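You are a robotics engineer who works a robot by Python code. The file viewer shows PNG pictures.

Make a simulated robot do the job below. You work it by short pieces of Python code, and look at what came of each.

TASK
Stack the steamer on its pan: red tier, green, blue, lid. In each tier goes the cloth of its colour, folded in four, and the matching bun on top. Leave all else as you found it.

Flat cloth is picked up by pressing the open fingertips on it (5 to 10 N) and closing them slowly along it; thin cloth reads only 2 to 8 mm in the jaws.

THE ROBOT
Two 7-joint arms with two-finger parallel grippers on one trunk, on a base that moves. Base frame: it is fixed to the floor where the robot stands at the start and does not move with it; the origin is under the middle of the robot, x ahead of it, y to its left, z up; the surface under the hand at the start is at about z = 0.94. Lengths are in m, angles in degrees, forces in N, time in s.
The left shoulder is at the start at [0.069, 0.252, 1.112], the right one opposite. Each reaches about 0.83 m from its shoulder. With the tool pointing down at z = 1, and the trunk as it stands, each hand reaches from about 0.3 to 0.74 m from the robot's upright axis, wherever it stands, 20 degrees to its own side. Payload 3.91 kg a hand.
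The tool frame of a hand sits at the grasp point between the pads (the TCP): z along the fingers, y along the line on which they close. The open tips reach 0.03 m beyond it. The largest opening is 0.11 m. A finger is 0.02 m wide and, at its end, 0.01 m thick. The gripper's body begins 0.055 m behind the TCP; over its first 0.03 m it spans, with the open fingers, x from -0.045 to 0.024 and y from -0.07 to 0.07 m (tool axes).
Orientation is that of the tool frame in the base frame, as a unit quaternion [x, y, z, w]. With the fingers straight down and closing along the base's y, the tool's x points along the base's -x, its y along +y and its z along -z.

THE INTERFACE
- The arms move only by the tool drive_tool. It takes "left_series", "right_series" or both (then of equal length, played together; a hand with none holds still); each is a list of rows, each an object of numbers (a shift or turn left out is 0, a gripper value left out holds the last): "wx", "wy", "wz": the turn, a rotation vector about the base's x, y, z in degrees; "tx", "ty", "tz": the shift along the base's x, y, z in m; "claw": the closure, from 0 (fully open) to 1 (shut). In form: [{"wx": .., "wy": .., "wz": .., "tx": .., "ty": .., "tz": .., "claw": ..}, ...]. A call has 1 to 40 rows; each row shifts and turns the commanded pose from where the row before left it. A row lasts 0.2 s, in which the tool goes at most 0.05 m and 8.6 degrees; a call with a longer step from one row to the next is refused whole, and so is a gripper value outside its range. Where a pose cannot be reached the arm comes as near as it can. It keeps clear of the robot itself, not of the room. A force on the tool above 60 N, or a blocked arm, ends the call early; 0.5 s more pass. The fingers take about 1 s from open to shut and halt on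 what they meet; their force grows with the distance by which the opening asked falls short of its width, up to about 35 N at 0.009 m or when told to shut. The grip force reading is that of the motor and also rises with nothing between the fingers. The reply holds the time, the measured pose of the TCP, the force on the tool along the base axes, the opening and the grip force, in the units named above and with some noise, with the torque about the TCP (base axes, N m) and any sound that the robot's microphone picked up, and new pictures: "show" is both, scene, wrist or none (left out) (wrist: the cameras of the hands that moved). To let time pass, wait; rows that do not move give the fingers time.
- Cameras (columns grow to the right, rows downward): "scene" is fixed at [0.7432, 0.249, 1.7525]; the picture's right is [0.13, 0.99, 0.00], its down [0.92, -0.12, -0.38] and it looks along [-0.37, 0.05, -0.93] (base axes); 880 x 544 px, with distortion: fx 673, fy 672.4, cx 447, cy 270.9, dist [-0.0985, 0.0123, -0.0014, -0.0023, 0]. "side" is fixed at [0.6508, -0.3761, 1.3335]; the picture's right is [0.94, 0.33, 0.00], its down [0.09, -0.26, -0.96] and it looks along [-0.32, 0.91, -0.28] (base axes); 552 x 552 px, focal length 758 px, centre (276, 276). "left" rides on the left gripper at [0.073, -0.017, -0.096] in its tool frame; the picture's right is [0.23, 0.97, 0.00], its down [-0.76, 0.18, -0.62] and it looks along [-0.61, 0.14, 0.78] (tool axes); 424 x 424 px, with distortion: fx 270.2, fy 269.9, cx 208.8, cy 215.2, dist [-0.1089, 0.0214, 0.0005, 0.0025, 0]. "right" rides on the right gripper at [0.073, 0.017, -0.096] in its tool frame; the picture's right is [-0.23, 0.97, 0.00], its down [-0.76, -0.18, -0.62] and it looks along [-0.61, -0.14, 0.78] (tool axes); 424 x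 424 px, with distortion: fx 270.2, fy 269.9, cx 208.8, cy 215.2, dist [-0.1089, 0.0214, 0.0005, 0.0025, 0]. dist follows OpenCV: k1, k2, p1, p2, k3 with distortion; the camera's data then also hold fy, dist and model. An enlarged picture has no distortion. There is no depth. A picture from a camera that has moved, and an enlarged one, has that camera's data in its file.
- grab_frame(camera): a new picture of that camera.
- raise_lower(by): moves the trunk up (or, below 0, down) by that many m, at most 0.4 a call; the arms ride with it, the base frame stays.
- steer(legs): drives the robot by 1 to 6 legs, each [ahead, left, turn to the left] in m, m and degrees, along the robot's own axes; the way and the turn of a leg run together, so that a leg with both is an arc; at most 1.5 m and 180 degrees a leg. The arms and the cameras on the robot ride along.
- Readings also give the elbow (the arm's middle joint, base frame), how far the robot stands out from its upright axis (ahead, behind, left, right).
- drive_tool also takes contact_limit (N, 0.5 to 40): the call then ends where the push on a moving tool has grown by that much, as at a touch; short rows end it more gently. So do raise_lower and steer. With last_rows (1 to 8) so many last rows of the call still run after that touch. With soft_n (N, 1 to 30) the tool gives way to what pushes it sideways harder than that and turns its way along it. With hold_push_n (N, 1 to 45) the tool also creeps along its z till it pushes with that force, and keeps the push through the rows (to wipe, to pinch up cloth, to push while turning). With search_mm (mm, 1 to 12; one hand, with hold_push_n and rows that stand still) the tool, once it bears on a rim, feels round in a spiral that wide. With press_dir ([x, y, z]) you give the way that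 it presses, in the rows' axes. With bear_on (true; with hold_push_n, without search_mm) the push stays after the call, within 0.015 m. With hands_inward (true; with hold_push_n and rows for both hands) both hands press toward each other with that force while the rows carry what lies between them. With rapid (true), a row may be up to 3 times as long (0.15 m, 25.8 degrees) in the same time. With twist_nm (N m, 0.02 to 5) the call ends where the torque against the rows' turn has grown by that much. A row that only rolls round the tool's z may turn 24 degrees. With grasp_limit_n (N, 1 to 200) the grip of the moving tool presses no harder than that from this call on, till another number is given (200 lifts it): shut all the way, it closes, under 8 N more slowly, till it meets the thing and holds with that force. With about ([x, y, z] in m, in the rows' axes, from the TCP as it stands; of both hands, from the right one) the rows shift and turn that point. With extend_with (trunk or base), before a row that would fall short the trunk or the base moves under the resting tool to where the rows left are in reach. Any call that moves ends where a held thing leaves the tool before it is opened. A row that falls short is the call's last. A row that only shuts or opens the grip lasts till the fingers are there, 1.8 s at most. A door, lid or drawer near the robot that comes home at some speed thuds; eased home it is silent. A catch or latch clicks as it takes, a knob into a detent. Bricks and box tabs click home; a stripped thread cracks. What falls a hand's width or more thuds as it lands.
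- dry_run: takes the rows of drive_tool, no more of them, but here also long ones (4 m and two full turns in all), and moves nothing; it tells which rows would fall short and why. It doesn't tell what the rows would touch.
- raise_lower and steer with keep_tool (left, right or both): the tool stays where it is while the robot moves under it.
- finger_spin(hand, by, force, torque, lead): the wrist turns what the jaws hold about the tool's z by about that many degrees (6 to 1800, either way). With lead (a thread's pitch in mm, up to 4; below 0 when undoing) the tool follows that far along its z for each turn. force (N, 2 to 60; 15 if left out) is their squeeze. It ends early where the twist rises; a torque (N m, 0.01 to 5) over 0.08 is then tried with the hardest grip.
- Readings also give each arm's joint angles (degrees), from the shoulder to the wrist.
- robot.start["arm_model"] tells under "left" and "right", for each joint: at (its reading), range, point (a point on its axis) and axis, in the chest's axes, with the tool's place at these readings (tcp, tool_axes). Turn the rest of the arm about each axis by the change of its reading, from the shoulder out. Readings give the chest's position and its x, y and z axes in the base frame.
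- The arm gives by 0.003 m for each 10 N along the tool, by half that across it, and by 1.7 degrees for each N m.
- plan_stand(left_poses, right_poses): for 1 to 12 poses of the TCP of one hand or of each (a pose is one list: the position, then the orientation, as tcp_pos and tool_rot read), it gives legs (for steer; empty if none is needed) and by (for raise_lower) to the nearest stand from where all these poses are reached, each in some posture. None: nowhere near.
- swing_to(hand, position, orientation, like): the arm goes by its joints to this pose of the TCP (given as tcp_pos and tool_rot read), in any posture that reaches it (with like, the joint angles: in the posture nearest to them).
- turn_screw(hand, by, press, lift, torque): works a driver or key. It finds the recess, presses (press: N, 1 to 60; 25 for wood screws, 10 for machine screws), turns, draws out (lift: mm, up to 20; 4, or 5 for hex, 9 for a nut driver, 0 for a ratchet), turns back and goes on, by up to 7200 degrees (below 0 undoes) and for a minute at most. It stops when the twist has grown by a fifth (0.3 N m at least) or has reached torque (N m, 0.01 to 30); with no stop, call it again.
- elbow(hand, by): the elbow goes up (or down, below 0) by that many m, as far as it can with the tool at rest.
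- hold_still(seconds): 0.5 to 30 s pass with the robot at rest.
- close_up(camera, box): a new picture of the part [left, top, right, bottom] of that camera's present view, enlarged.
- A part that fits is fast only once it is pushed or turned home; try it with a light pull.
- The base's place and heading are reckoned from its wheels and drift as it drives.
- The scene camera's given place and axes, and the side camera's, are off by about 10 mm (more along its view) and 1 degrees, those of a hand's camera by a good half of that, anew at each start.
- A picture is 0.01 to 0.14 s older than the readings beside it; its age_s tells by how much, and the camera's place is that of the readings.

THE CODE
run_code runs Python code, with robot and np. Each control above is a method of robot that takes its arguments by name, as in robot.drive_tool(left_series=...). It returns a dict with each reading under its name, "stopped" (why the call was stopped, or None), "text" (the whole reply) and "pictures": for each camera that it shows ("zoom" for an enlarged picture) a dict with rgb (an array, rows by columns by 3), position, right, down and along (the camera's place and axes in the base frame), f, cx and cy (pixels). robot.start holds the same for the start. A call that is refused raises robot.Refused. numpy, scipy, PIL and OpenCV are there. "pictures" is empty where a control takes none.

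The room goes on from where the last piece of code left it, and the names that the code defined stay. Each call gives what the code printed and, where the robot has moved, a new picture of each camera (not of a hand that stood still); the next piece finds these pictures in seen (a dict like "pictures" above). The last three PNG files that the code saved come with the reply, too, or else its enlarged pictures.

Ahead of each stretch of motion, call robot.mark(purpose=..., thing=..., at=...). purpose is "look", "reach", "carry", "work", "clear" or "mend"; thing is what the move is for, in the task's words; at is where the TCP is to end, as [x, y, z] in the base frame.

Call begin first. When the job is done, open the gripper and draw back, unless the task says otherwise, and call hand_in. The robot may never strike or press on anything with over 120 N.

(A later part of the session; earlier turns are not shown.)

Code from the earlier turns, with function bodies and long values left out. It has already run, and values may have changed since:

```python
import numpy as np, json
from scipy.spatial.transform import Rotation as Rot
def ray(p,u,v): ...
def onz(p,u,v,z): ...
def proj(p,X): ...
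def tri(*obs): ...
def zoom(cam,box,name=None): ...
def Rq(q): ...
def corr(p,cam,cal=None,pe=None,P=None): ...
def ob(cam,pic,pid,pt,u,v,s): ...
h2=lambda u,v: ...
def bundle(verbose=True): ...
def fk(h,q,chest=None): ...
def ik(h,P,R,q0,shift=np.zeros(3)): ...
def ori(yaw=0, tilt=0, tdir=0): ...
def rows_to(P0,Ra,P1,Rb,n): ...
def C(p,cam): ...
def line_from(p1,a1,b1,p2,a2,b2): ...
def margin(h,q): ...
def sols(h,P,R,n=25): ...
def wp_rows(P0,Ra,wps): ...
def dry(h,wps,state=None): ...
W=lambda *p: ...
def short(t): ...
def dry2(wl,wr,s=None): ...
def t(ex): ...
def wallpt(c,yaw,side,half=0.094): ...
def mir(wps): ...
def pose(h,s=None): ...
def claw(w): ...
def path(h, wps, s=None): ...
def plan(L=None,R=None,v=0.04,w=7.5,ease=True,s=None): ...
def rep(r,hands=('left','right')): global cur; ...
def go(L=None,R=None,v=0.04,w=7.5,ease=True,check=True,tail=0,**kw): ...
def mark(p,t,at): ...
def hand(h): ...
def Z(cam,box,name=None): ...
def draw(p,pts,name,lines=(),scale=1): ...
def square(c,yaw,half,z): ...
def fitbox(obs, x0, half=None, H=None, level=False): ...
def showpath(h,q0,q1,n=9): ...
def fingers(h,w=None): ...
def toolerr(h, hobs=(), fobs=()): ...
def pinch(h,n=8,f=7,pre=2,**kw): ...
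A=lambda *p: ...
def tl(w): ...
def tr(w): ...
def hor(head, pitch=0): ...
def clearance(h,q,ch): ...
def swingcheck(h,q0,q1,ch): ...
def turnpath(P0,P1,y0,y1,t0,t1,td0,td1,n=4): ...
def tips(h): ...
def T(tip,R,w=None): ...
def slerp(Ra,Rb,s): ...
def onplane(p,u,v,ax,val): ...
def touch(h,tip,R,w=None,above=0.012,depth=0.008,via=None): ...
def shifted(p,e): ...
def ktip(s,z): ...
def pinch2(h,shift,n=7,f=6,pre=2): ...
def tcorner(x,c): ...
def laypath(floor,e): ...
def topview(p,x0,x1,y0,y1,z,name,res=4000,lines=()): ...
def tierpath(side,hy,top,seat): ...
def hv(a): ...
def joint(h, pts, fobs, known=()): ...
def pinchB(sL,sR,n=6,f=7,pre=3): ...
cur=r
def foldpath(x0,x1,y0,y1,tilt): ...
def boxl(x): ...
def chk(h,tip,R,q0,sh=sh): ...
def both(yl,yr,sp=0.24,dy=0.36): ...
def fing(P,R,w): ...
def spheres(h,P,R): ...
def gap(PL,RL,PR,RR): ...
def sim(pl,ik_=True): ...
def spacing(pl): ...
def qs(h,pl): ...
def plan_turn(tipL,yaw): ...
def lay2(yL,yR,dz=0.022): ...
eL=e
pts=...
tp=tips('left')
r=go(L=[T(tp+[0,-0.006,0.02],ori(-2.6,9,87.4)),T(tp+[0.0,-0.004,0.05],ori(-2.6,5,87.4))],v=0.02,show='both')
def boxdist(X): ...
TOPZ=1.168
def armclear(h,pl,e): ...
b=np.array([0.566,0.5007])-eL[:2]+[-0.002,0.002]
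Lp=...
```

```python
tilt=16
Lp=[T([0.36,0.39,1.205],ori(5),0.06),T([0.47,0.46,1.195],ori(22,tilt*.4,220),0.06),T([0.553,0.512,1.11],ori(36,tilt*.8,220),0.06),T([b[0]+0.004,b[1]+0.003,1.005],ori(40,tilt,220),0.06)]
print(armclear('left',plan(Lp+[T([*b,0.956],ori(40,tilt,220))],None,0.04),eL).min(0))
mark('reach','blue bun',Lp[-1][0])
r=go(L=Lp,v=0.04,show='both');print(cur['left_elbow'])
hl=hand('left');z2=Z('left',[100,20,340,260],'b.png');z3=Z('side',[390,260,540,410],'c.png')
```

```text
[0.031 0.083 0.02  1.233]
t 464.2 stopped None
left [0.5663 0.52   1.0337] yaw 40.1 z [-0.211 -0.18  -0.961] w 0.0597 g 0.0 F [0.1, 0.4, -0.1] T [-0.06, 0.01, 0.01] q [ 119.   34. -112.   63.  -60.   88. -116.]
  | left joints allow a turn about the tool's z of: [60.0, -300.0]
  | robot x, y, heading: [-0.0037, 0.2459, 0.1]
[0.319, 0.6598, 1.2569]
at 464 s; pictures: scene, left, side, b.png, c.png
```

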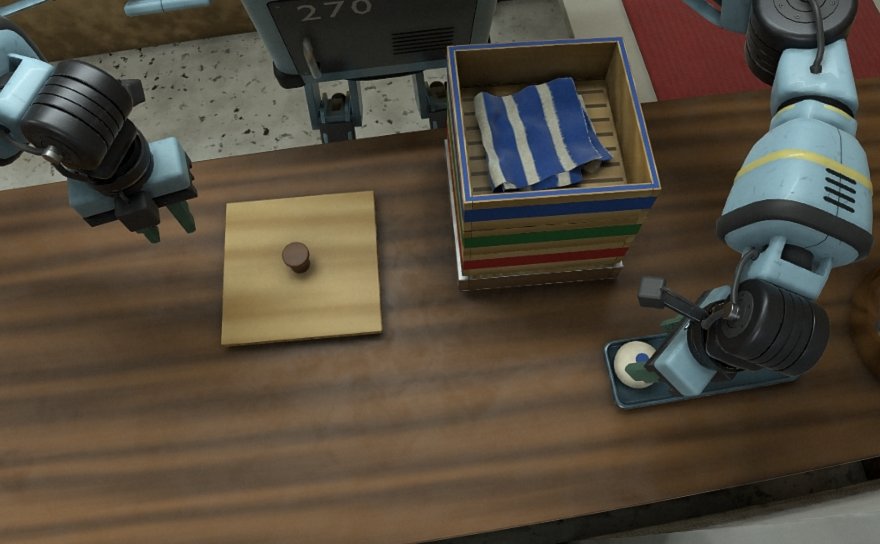

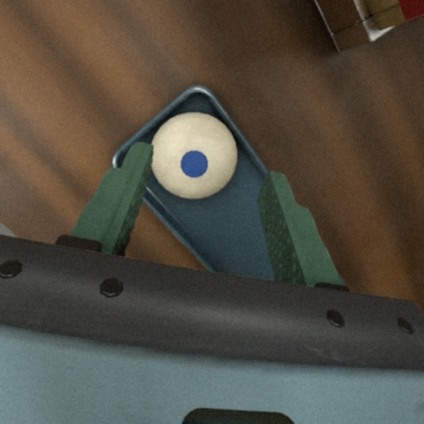

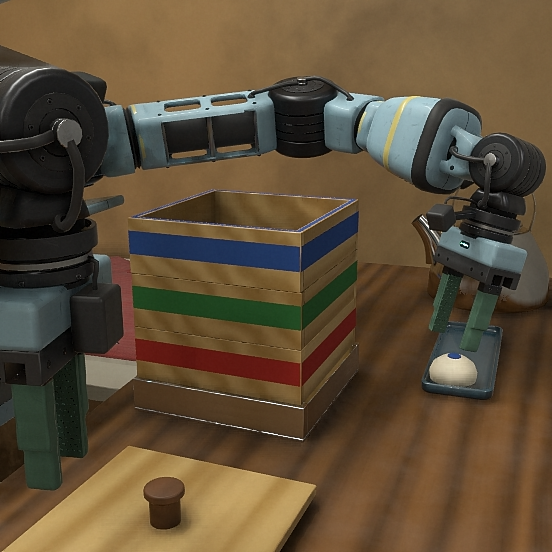

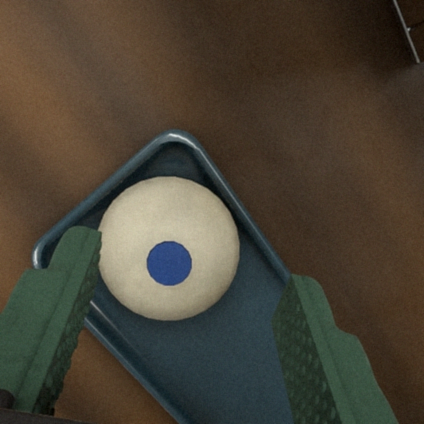

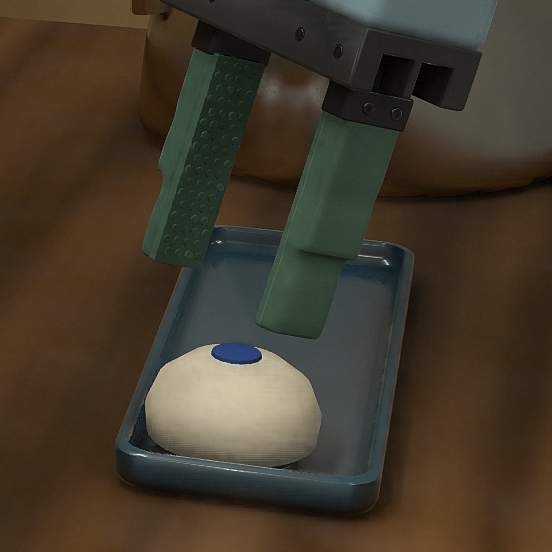

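```python
w=cur['left_gripper_width']/2
eB,X=joint('left',[(z3,236,352,z2,169,263),(z3,120,452,z2,174,131),(z3,378,482,z2,36,255)],[(z3,[0.0,-w-0.005,0.03],290,332),(z3,[0.0,w+0.002,0.03],172,264)])
dot=X[0]-eB;print('dot told',dot)
zq=0.9594-eB[2];print('centre',onz(z2,169,248,zq),'r',np.linalg.norm(onz(z2,98,248,zq)-onz(z2,240,248,zq))/2)
zr_=0.9555-eB[2]
print('rim inner',[onz(z2,*uv,zr_).round(4)[:2] for uv in [(165,142),(100,200),(50,245),(195,150),(240,212),(280,272),(100,315),(175,400)]])
bc=onz(z2,169,248,zq)
P,R=pose('left')
draw(z2,[],'b.png',fing(np.array([bc[0],bc[1],zr_])-0.03*R[:,2],R,0.06),scale=2)
```

```text
left e [ 0.0021 -0.0153 -0.0026] pts [[0.5669 0.4933 0.9849]
 [0.5372 0.4601 0.9589]
 [0.6136 0.463  0.9579]] res [ 0.1 -0.   0.1 -0.1  1.7  0.2  1.1 -0.9 -2.1  0.6 -1.3  1.7 -0.4 -0.6
  0.8 -0.2]
dot told [0.5647 0.5085 0.9875]
centre [0.5643 0.5082 0.962 ] r 0.028988830914690907
rim inner [array([0.5412, 0.4762]), array([0.5748, 0.4773]), array([0.6027, 0.4782]), array([0.5337, 0.4853]), array([0.5327, 0.5148]), array([0.5329, 0.546 ]), array([0.6067, 0.5134]), array([0.6072, 0.5679])]
at 464 s; pictures: b.png
```

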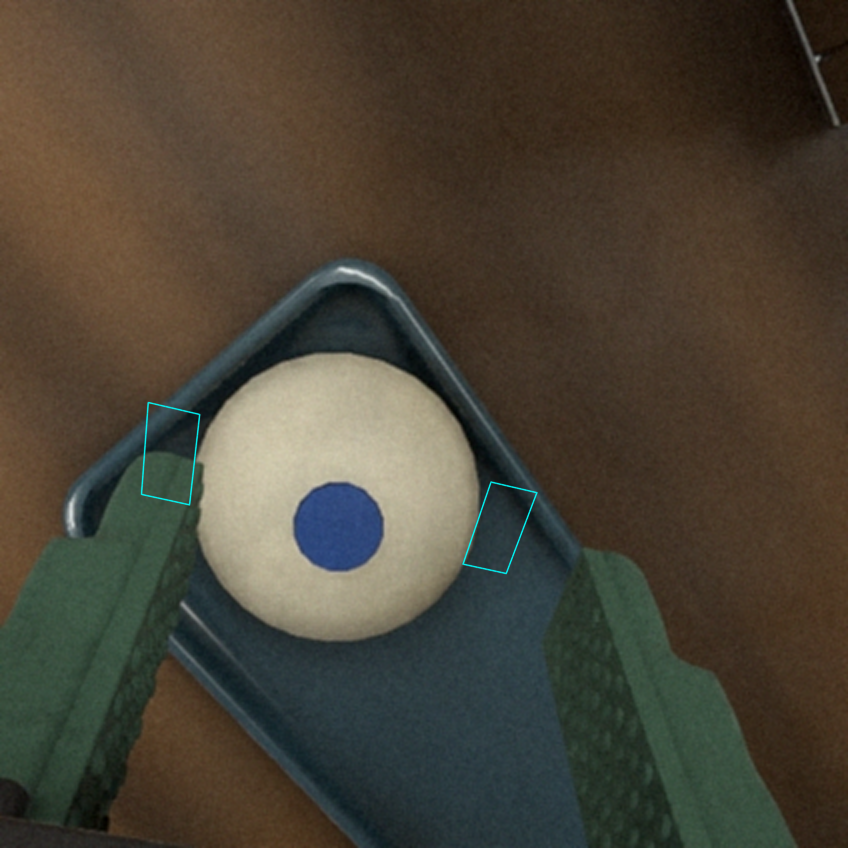

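```python
import inspect
print(pose('left'), tips('left'), bc)
```

```text
(array([0.5663, 0.52  , 1.0337]), array([[-0.7357, -0.6438, -0.2106],
       [-0.6181,  0.7652, -0.1801],
       [ 0.2771, -0.0023, -0.9609]])) [0.56   0.5146 1.0049] [0.5643 0.5082 0.962 ]
at 464 s; pictures: none, as the robot has not moved
```

```python
from PIL import Image
cl=hand('left')
Image.fromarray(cl['rgb']).resize((848,848)).save('l.png')
cs=robot.grab_frame(camera='scene')['pictures']['scene']
Image.fromarray(cs['rgb']).save('s.png')
cs2=robot.grab_frame(camera='side')['pictures']['side']
Image.fromarray(cs2['rgb']).save('sd.png')
```

```text
at 464 s; pictures: l.png, s.png, sd.png
```

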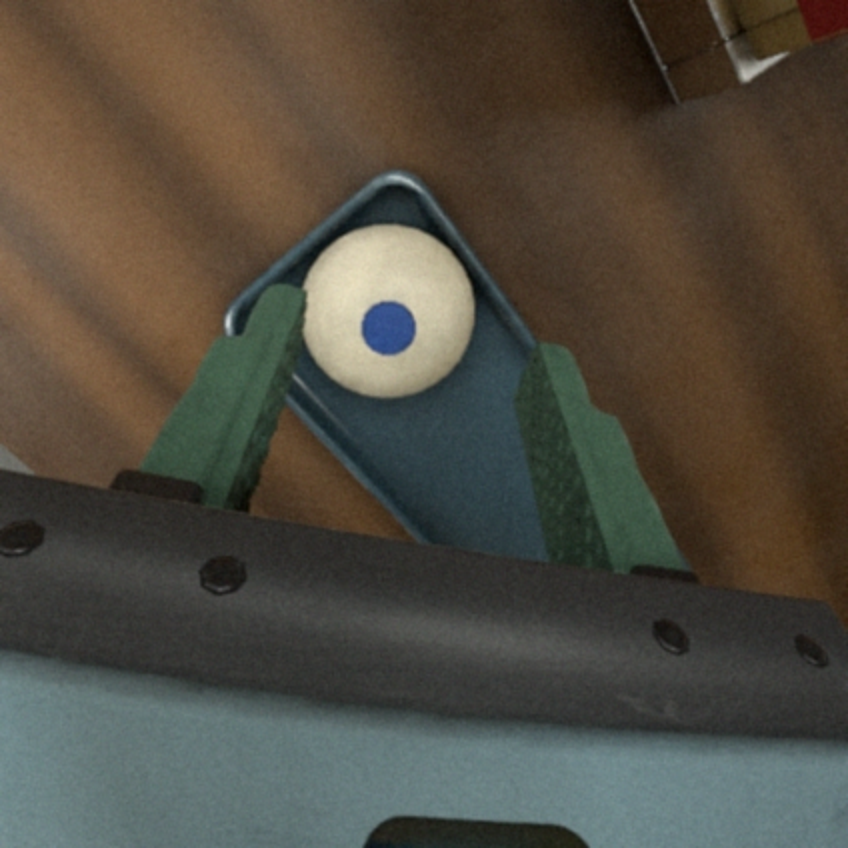

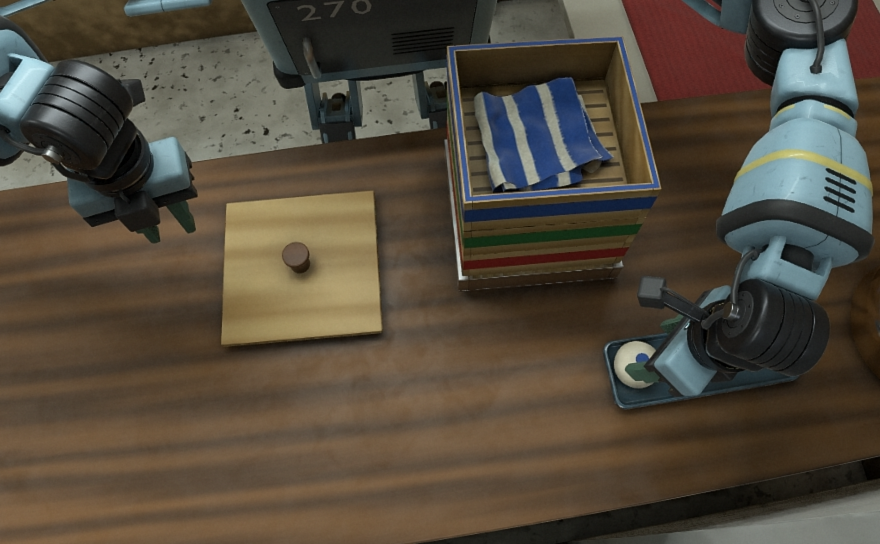

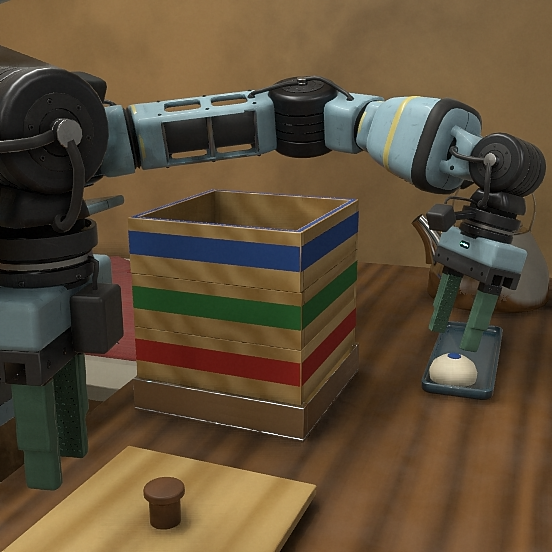

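```python
z=Z('left',[100,70,300,270])
Rg=ori(40,16,220)
tg=np.array([bc[0],bc[1],0.960])
Pg=tg-0.03*Rg[:,2]
circ=[bc+0.029*np.array([np.cos(a),np.sin(a),0]) for a in np.linspace(0,2*np.pi,30)]
draw(z,[bc],'z.png',lines=fing(Pg,Rg,0.066)+[circ])
pl=plan(L=[T(tg,Rg,0.066)])
print(armclear('left',pl,eL)); print(robot.dry_run(**pl)['text'][:300])
print(np.round(fing(Pg,Rg,0.066),4))
```

```text
[[0.038 0.09  0.129 1.243]
 [0.03  0.093 0.131 1.231]]
every row is in reach
[[[0.5504 0.5396 0.9572]
  [0.5357 0.5273 0.9628]
  [0.5293 0.5349 0.9628]
  [0.544  0.5473 0.9572]
  [0.5504 0.5396 0.9572]]

 [[0.5929 0.4891 0.9572]
  [0.5781 0.4767 0.9628]
  [0.5846 0.4691 0.9628]
  [0.5993 0.4814 0.9572]
  [0.5929 0.4891 0.9572]]]
at 464 s; pictures: scene, side, z.png
```

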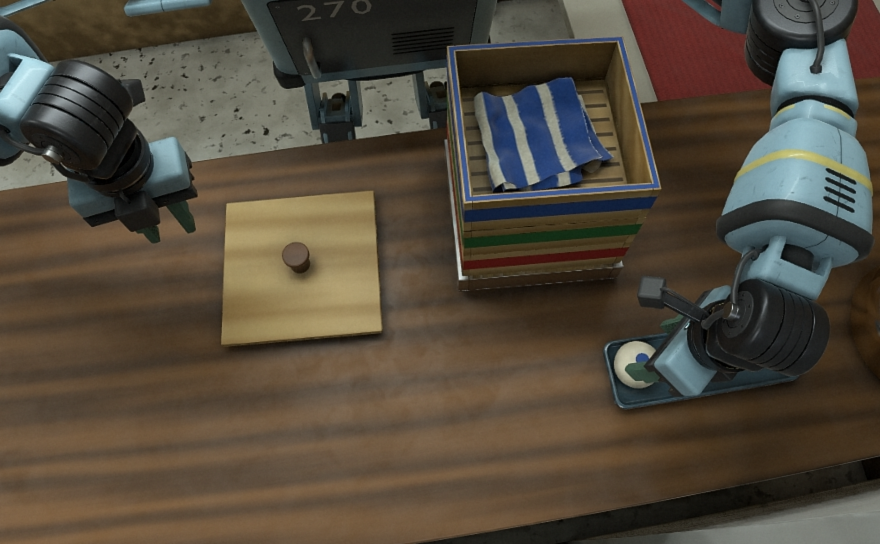

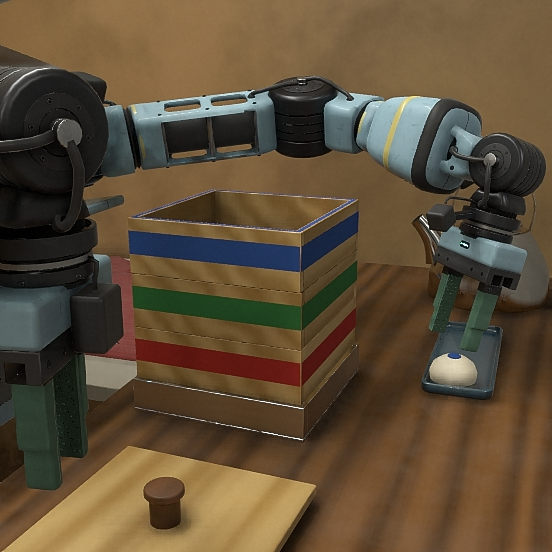

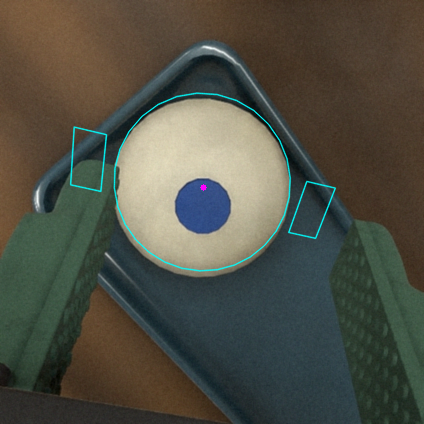

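```python
tg=np.array([bc[0]+0.0015,bc[1]+0.0012,0.9595])
mark('reach','blue bun',tg-0.03*Rg[:,2])
r=go(L=[T(tg+[0.0,0.0,0.022],Rg,0.066),T(tg,Rg,0.066)],v=0.02,contact_limit=3)
print(tips('left'))
z=Z('left',[100,70,320,290],'z.png')
```

```text
t 466.8 stopped stopped in row 4 (left hand): the force on the tool changed by as much as was asked; the commanded pose now lies on the row's line, as far along as the tool got
left [0.5716 0.5145 0.9918] yaw 40.2 z [-0.21  -0.182 -0.961] w 0.0656 g 0.1 F [-0.1, 0.7, 0.5] T [-0.06, -0.01, 0.02] q [ 114.   32. -111.   60.  -61.   84. -117.]
  | left joints allow a turn about the tool's z of: [50.0, -300.0]
  | robot x, y, heading: [-0.0036, 0.2459, 0.1]
  | stopped in row 4 (left hand): the force on the tool changed by as much as was asked; the commanded pose now lies on the row's line, as far along as the tool got
[0.5653 0.509  0.963 ]
at 467 s; pictures: scene, left, side, z.png
```

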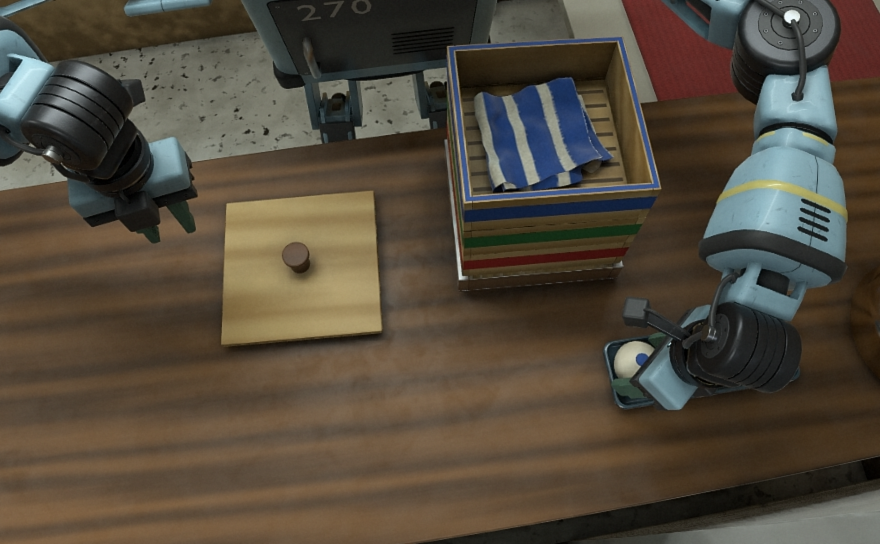

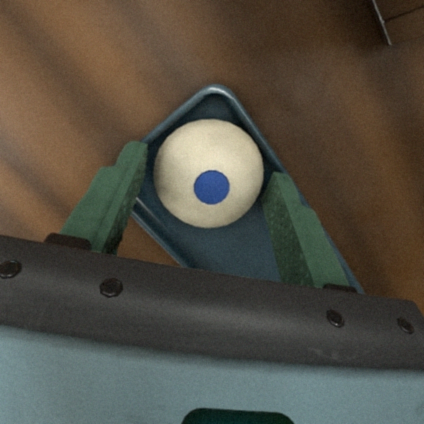

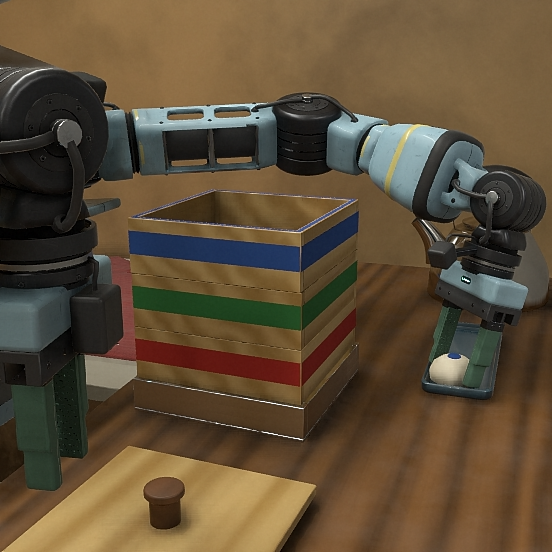

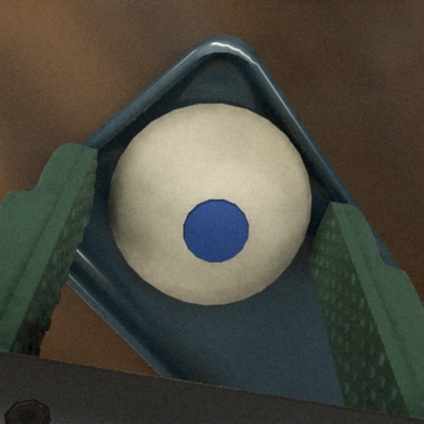

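```python
z=Z('side',[410,310,510,410],'z.png')
z2=Z('scene',[590,320,690,420],'z2.png')
```

```text
at 467 s; pictures: z.png, z2.png
```

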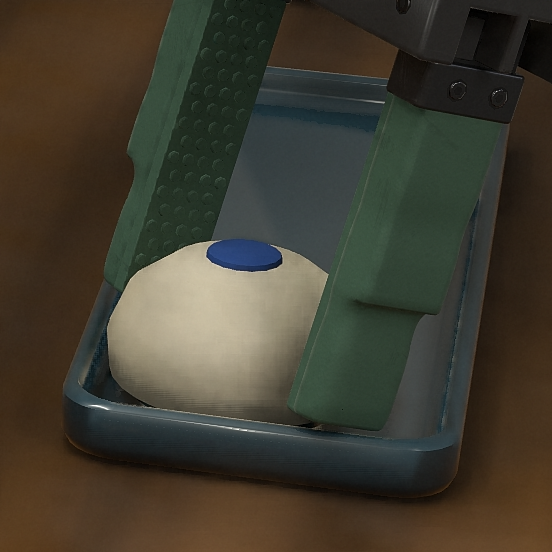

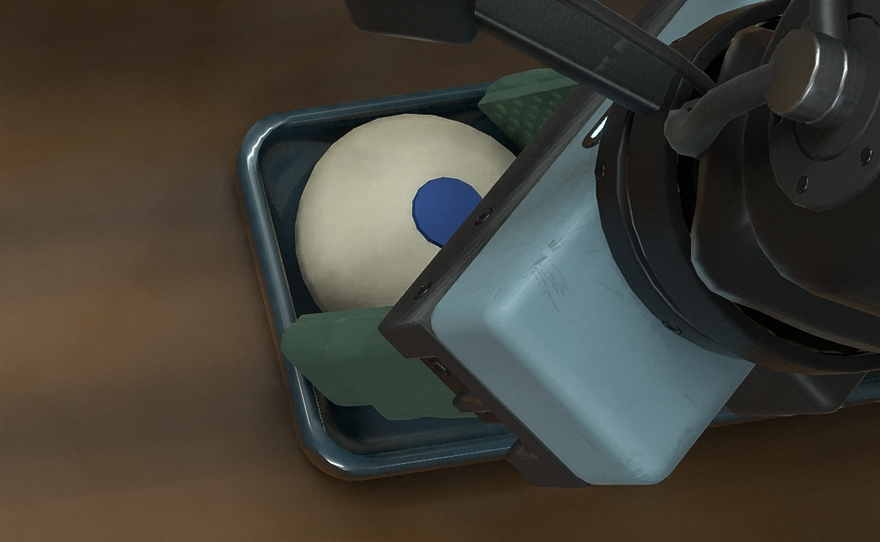

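```python
mark('reach','blue bun',pose('left')[0])
r=robot.drive_tool(left_series=[{'claw':1.0}],grasp_limit_n=4);rep(r,['left'])
z=Z('side',[410,310,510,410],'z.png')
z2=Z('left',[100,70,320,290],'z2.png')
```

```text
t 467.7 stopped None
left [0.5719 0.515  0.9919] yaw 40.1 z [-0.21  -0.182 -0.961] w 0.0551 g 3.4 F [0.2, 0.3, 0.1] T [-0.04, -0.02, 0.02] q [ 114.   32. -111.   60.  -61.   84. -117.]
  | left joints allow a turn about the tool's z of: [50.0, -300.0]
  | robot x, y, heading: [-0.0037, 0.2459, 0.1]
at 468 s; pictures: scene, left, side, z.png, z2.png
```

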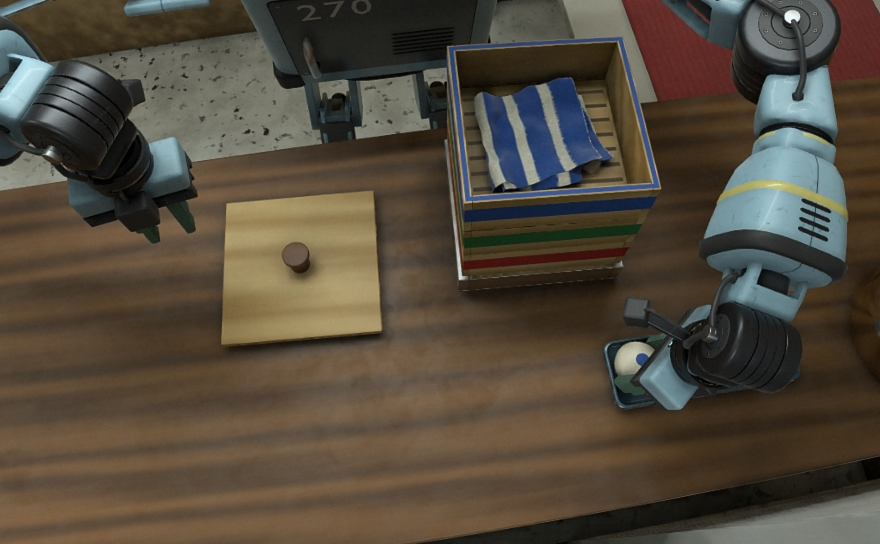

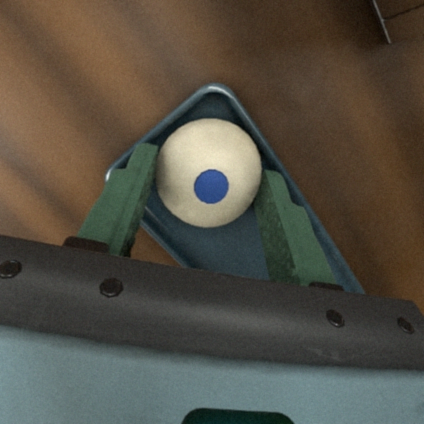

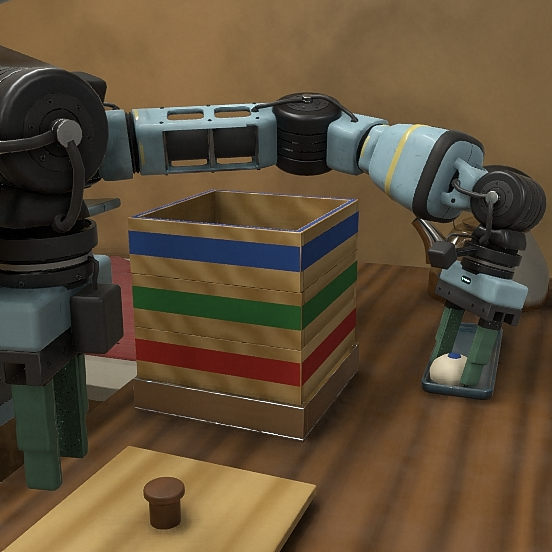

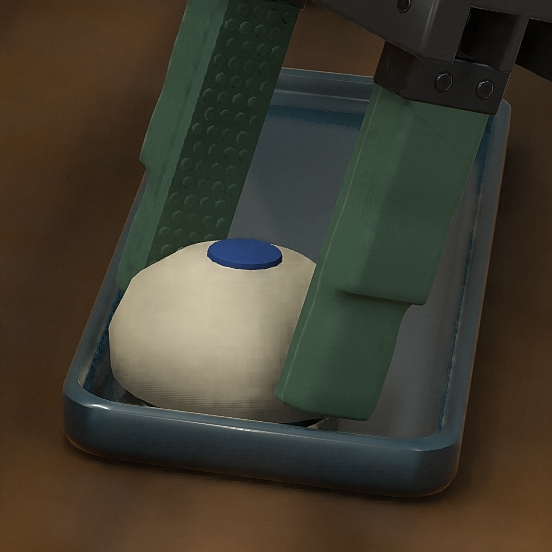

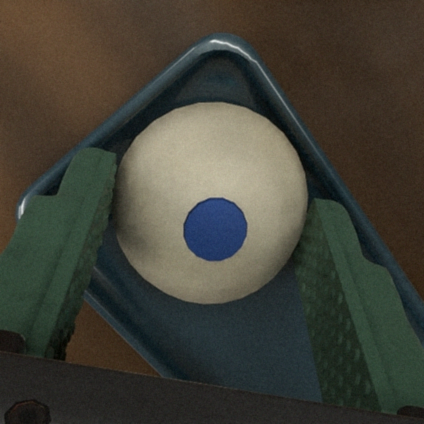

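```python
t0=tips('left'); R0g=pose('left')[1]
dest=np.array([0.326,0.413])
for yawd in (0,-20,20,-40):
    Rz=Rot.from_euler('z',yawd,degrees=True).as_matrix(); Rh=Rot.from_euler('z',yawd*0.5,degrees=True).as_matrix()
    W=[T(t0+[0,0,0.04],R0g),T([0.545,0.503,1.14],R0g),T([0.48,0.475,1.215],Rh@R0g),T([0.36,0.427,1.21],Rz@R0g),T([*dest,1.16],Rz@R0g),T([*dest,1.127],Rz@R0g)]
    pl=plan(L=W,v=0.03)
    a=armclear('left',pl,eL)
    print(yawd,len(pl['left_series']),robot.dry_run(**pl)['text'][:200]); print(a.min(0))
    if yawd==0: print(a)
```

```text
0 18 every row is in reach
[0.036 0.023 0.    1.239]
[[0.036 0.094 0.132 1.239]
 [0.047 0.094 0.132 1.253]
 [0.06  0.096 0.131 1.267]
 [0.075 0.099 0.127 1.281]
 [0.092 0.096 0.122 1.295]
 [0.108 0.098 0.115 1.308]
 [0.124 0.103 0.106 1.32 ]
 [0.142 0.11  0.091 1.334]
 [0.158 0.117 0.077 1.347]
 [0.162 0.117 0.064 1.352]
 [0.161 0.112 0.048 1.355]
 [0.16  0.11  0.042 1.357]
 [0.159 0.109 0.041 1.36 ]
 [0.157 0.107 0.039 1.362]
 [0.149 0.096 0.028 1.361]
 [0.125 0.066 0.    1.352]
 [0.102 0.037 0.    1.342]
 [0.091 0.023 0.    1.336]]
-20 18 every row is in reach
[0.036 0.023 0.    1.239]
20 18 every row is in reach
[0.036 0.023 0.    1.239]
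-40 18 every row is in reach
[0.036 0.023 0.    1.239]
at 468 s; pictures: scene, side
```

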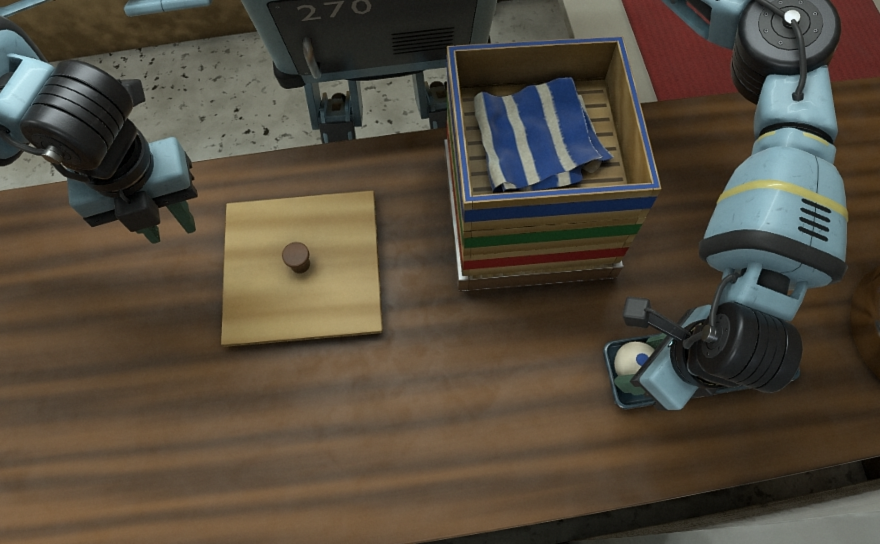

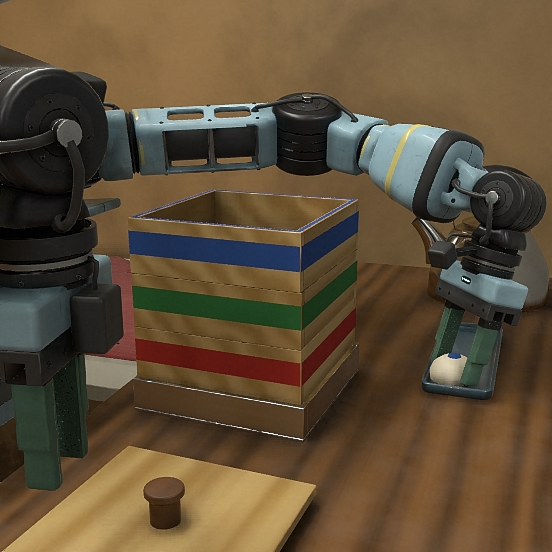

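```python
mark('carry','blue bun',np.array([*dest,1.127])-0.03*R0g[:,2])
r=go(L=[T(t0+[0.001,0.001,0.028],R0g)],v=0.012)
z=Z('side',[410,290,510,390],'z.png')
z2=Z('left',[100,70,320,290],'z2.png')
```

```text
t 468.8 stopped None
left [0.5721 0.5162 1.0202] yaw 40.1 z [-0.208 -0.181 -0.961] w 0.0505 g 3.3 F [0.2, 0.0, -0.5] T [-0.01, 0.03, 0.0] q [ 117.   33. -110.   61.  -61.   87. -116.]
  | left joints allow a turn about the tool's z of: [60.0, -300.0]
  | robot x, y, heading: [-0.0036, 0.2459, 0.1]
at 469 s; pictures: scene, left, side, z.png, z2.png
```

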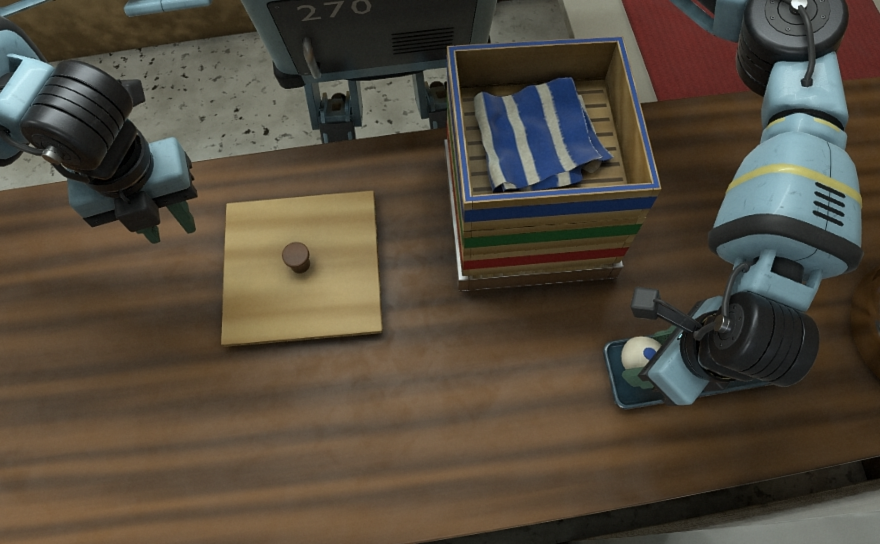

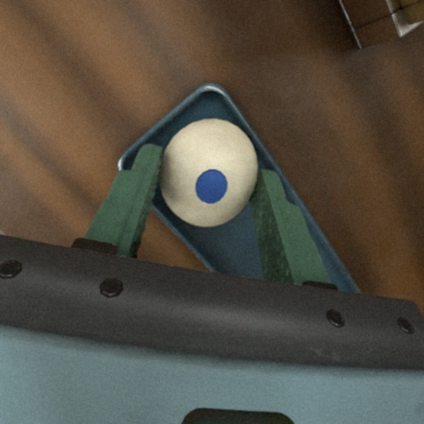

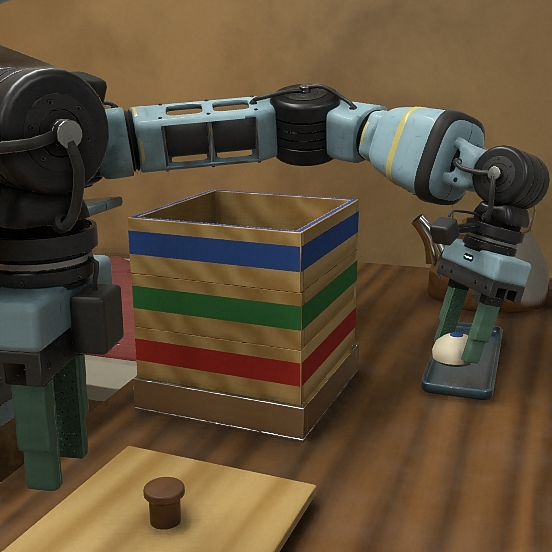

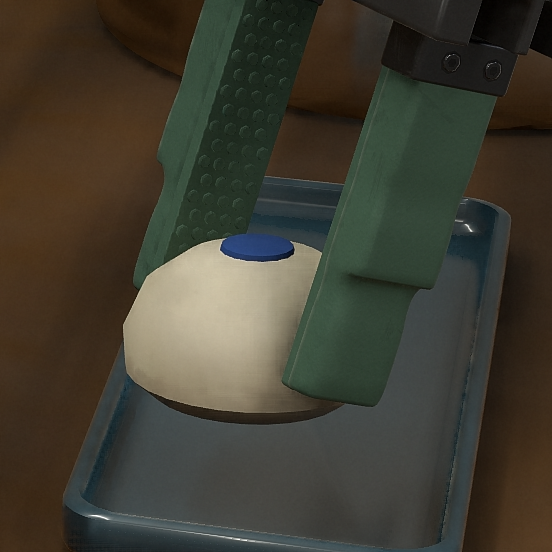

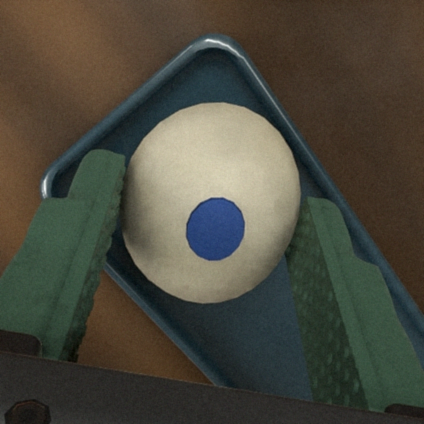

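```python
W=[T([0.548,0.503,1.14],R0g),T([0.485,0.477,1.213],R0g),T([0.365,0.429,1.21],R0g),T([*dest,1.15],R0g)]
r=go(L=W,v=0.03)
print(tips('left'))
z=Z('scene',[440,20,680,220],'z.png')
z2=Z('left',[40,10,380,350],'z2.png')
```

```text
t 472.7 stopped None
left [0.332  0.418  1.1783] yaw 40.0 z [-0.212 -0.176 -0.961] w 0.0505 g 3.2 F [0.0, 0.2, -0.5] T [-0.03, 0.0, 0.01] q [ 144.   48. -105.  120.  -48.   85.  -73.]
  | left joints allow a turn about the tool's z of: [110.0, -260.0]
  | robot x, y, heading: [-0.0037, 0.2459, 0.1]
[0.3256 0.4127 1.1495]
at 473 s; pictures: scene, left, side, z.png, z2.png
```

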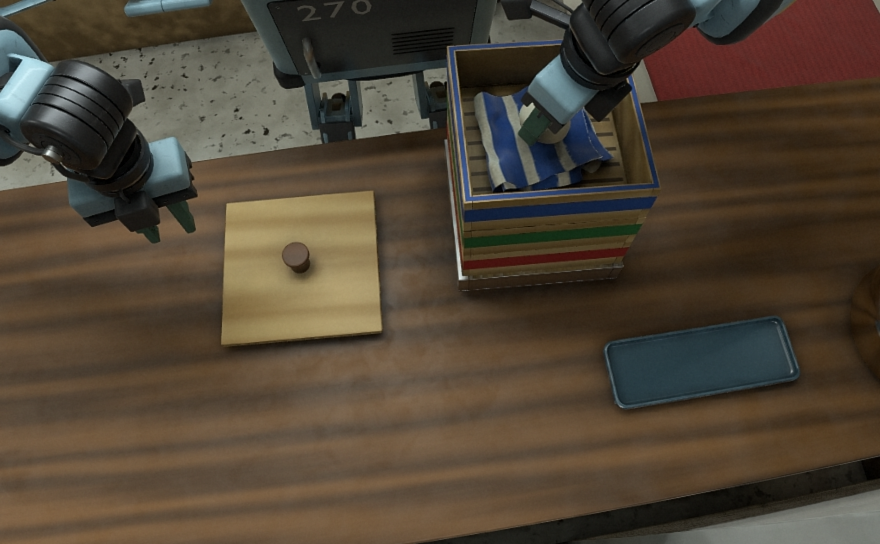

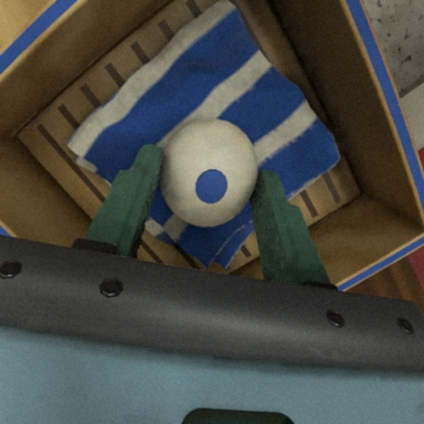

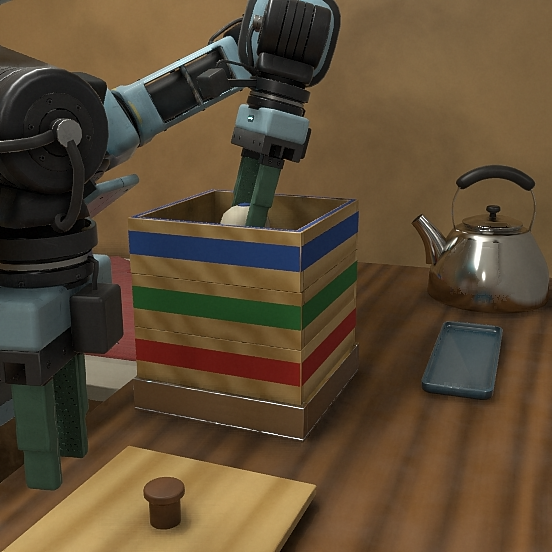

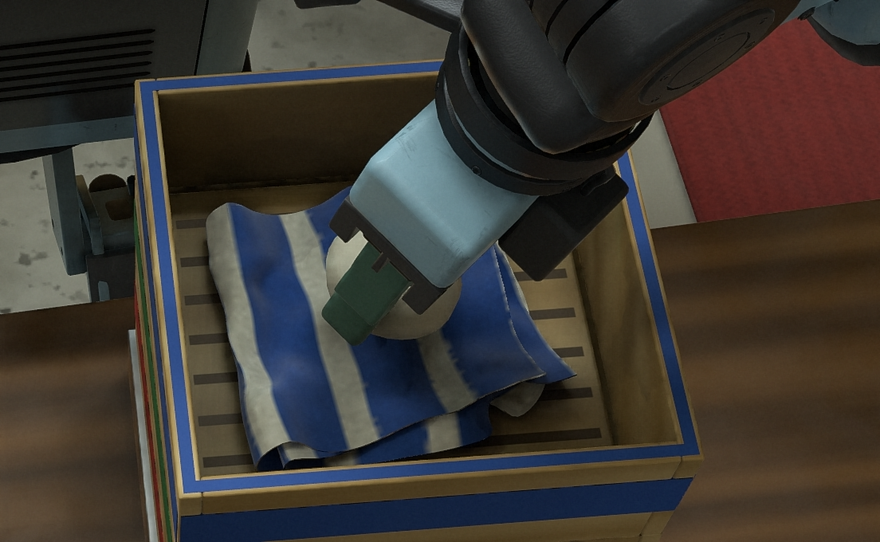

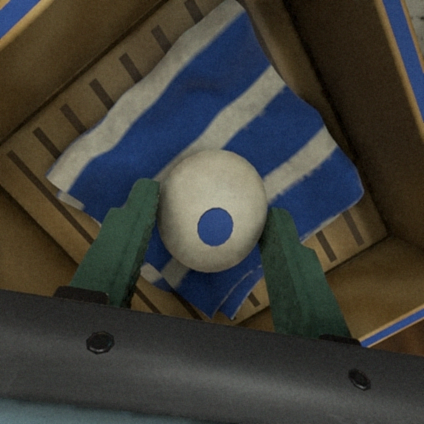

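```python
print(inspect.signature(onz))
cs_=np.array([onz(z2,*p,1.118) if len(inspect.signature(onz).parameters)==4 else onz(z2,p,1.118) for p in [(237,0),(45,180),(205,320),(362,195)]])
print(cs_,cs_.mean(0))
tp=tips('left'); print(tp, tp+ (bc-t0))
```

```text
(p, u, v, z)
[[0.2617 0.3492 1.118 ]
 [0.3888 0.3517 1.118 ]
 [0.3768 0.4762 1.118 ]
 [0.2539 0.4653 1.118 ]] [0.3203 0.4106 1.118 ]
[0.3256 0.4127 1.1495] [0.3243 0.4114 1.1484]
at 473 s; pictures: none, as the robot has not moved
```

```python
tg=np.array([0.3235,0.4122,1.122])
r=go(L=[T(tg,R0g)],v=0.008,contact_limit=2,tail=1)
print(tips('left'))
z2=Z('left',[40,10,380,350],'z2.png')
```

```text
t 474.2 stopped None
left [0.3306 0.4186 1.1509] yaw 40.1 z [-0.214 -0.181 -0.96 ] w 0.0505 g 3.0 F [0.0, 0.2, -0.4] T [-0.03, 0.0, 0.01] q [ 141.   49. -106.  122.  -51.   82.  -72.]
  | left joints allow a turn about the tool's z of: [110.0, -260.0]
  | robot x, y, heading: [-0.0037, 0.2459, 0.1]
[0.3242 0.4132 1.1221]
at 474 s; pictures: scene, left, side, z2.png
```

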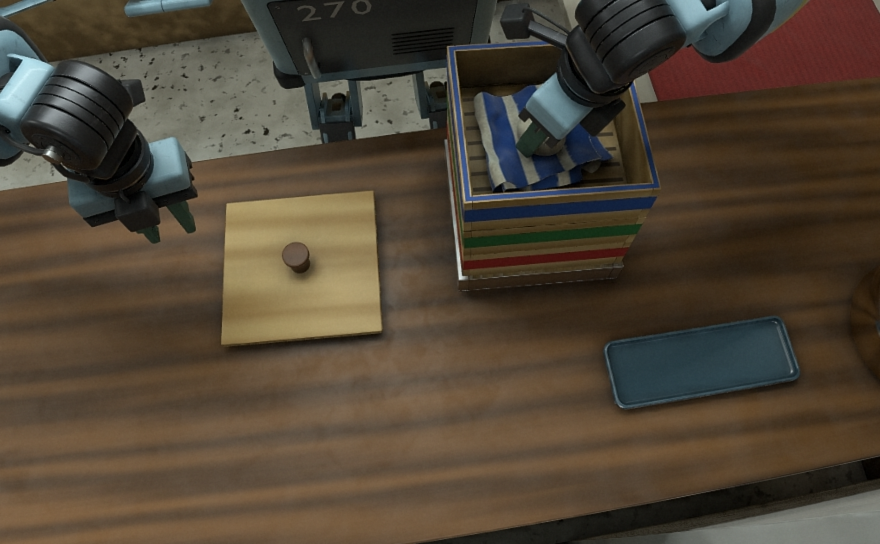

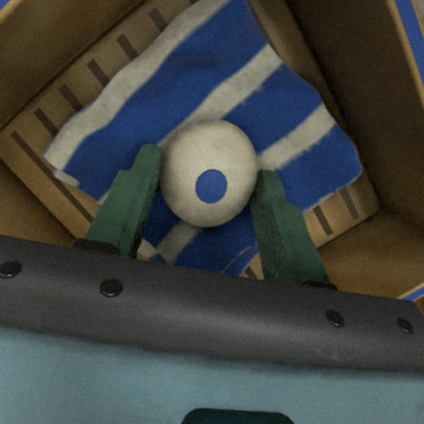

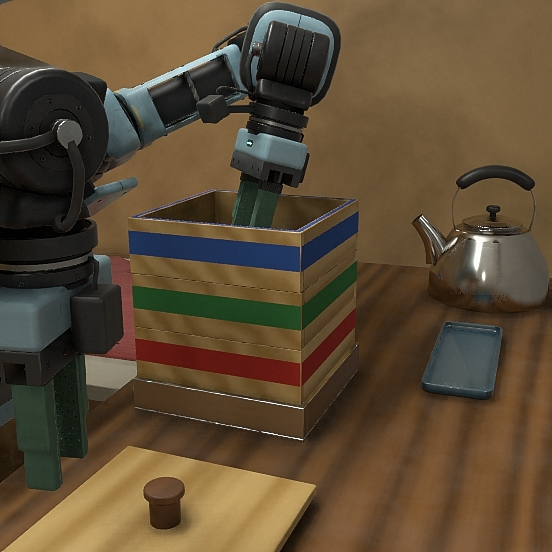

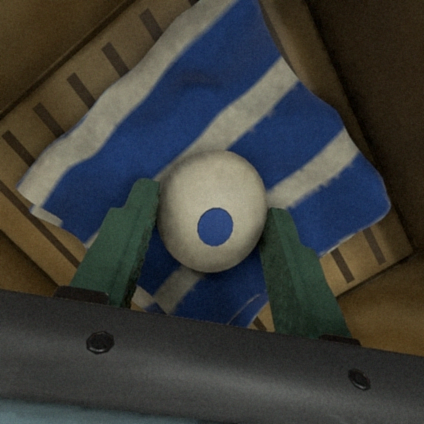

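```python
r=robot.drive_tool(left_series=[{'tz':-0.002},{'tz':-0.002},{'tz':-0.001},{'tz':0.0}],contact_limit=1.0);rep(r,['left'])
print(tips('left'))
z2=Z('left',[40,10,380,350],'z2.png')
```

```text
t 475.4 stopped stopped in row 3 (left hand): the force on the tool changed by as much as was asked; the commanded pose now lies on the row's line, as far along as the tool got
left [0.3304 0.4177 1.1491] yaw 40.1 z [-0.213 -0.183 -0.96 ] w 0.0505 g 2.9 F [-0.1, 0.1, 0.4] T [-0.04, 0.0, 0.01] q [ 141.   49. -106.  122.  -52.   82.  -72.]
  | left joints allow a turn about the tool's z of: [110.0, -260.0]
  | robot x, y, heading: [-0.0036, 0.2459, 0.1]
  | stopped in row 3 (left hand): the force on the tool changed by as much as was asked; the commanded pose now lies on the row's line, as far along as the tool got
[0.324  0.4122 1.1203]
at 475 s; pictures: scene, side, z2.png
```

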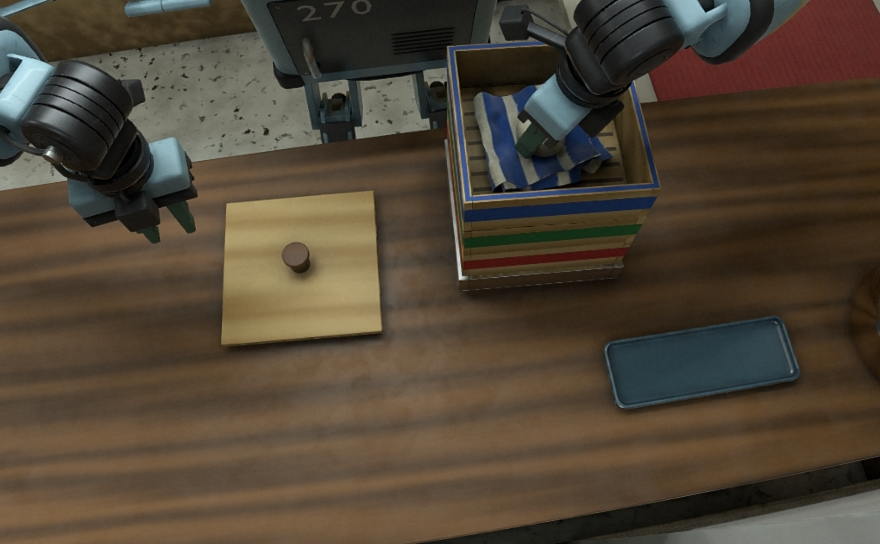

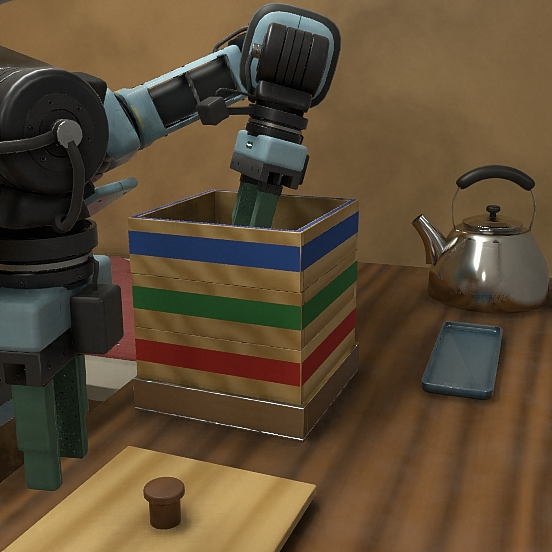

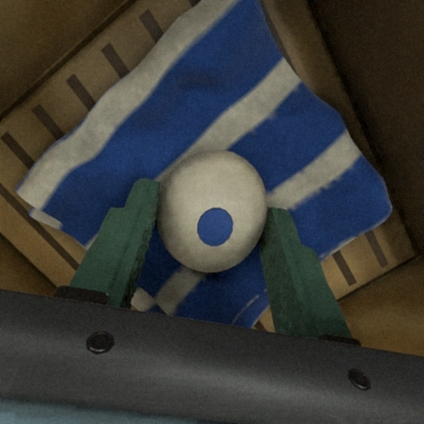

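```python
knob=np.array([0.378,0.107]); stack=np.array([0.3397,0.4077])
for yaw in (-30,0,20,40,60,80,100):
    R_=ori(yaw)
    W=[T([*knob,1.02],R_),T([*knob,0.965],R_),T([knob[0],knob[1]+0.02,1.15],R_),T([0.36,0.22,1.225],R_),T([*stack,1.21],R_),T([*stack,1.18],R_)]
    pl=plan(R=W,v=0.048,w=8)
    t=robot.dry_run(**pl)['text']
    print(yaw,len(pl['right_series']),t[:420].replace('\n',' | '))
```

```text
-30 24 right hand would fall short: row 21, 22, 23, 24 (row 21: the arm would meet the other arm; short by 0.035 m and 0.0 degrees; no clear posture reaches the last pose from here; it does with the base 0.071 m ahead and 0.071 to the left; with extend_with the robot looks for a place from which the rows are in reach)
0 21 right hand would fall short: row 18, 19, 20, 21 (row 18: the arm would meet the other arm; short by 0.032 m and 0.0 degrees; no clear posture reaches the last pose from here; it does with the base 0.071 m ahead and 0.071 to the left; with extend_with the robot looks for a place from which the rows are in reach)
20 21 right hand would fall short: row 18, 19, 20, 21 (row 18: the arm would meet the other arm; short by 0.034 m and 0.0 degrees; no clear posture reaches the last pose from here; it does with the base 0.071 m ahead and 0.071 to the left; with extend_with the robot looks for a place from which the rows are in reach)
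40 22 right hand would fall short: row 19, 20, 21, 22 (row 19: the arm would meet the other arm; short by 0.016 m and 0.0 degrees; no clear posture reaches the last pose from here; it does with the base 0.071 m ahead and 0.071 to the left; with extend_with the robot looks for a place from which the rows are in reach)
60 25 right hand would fall short: row 22, 23, 24, 25 (row 22: the arm would meet the other arm; short by 0.017 m and 0.0 degrees; no clear posture reaches the last pose from here; it does with the base 0.071 m ahead and 0.071 to the left; with extend_with the robot looks for a place from which the rows are in reach)
80 28 right hand would fall short: row 25, 26, 27, 28 (row 25: the arm would meet the other arm; short by 0.015 m and 0.0 degrees; no clear posture reaches the last pose from here; it does with the base 0.071 m ahead and 0.071 to the left; with extend_with the robot looks for a place from which the rows are in reach)
100 32 right hand would fall short: row 29, 30, 31, 32 (row 29: the arm would meet the other arm; short by 0.02 m and 0.0 degrees; no clear posture reaches the last pose from here; it does with the base 0.071 m ahead and 0.071 to the left; with extend_with the robot looks for a place from which the rows are in reach)
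at 475 s; pictures: scene, side
```

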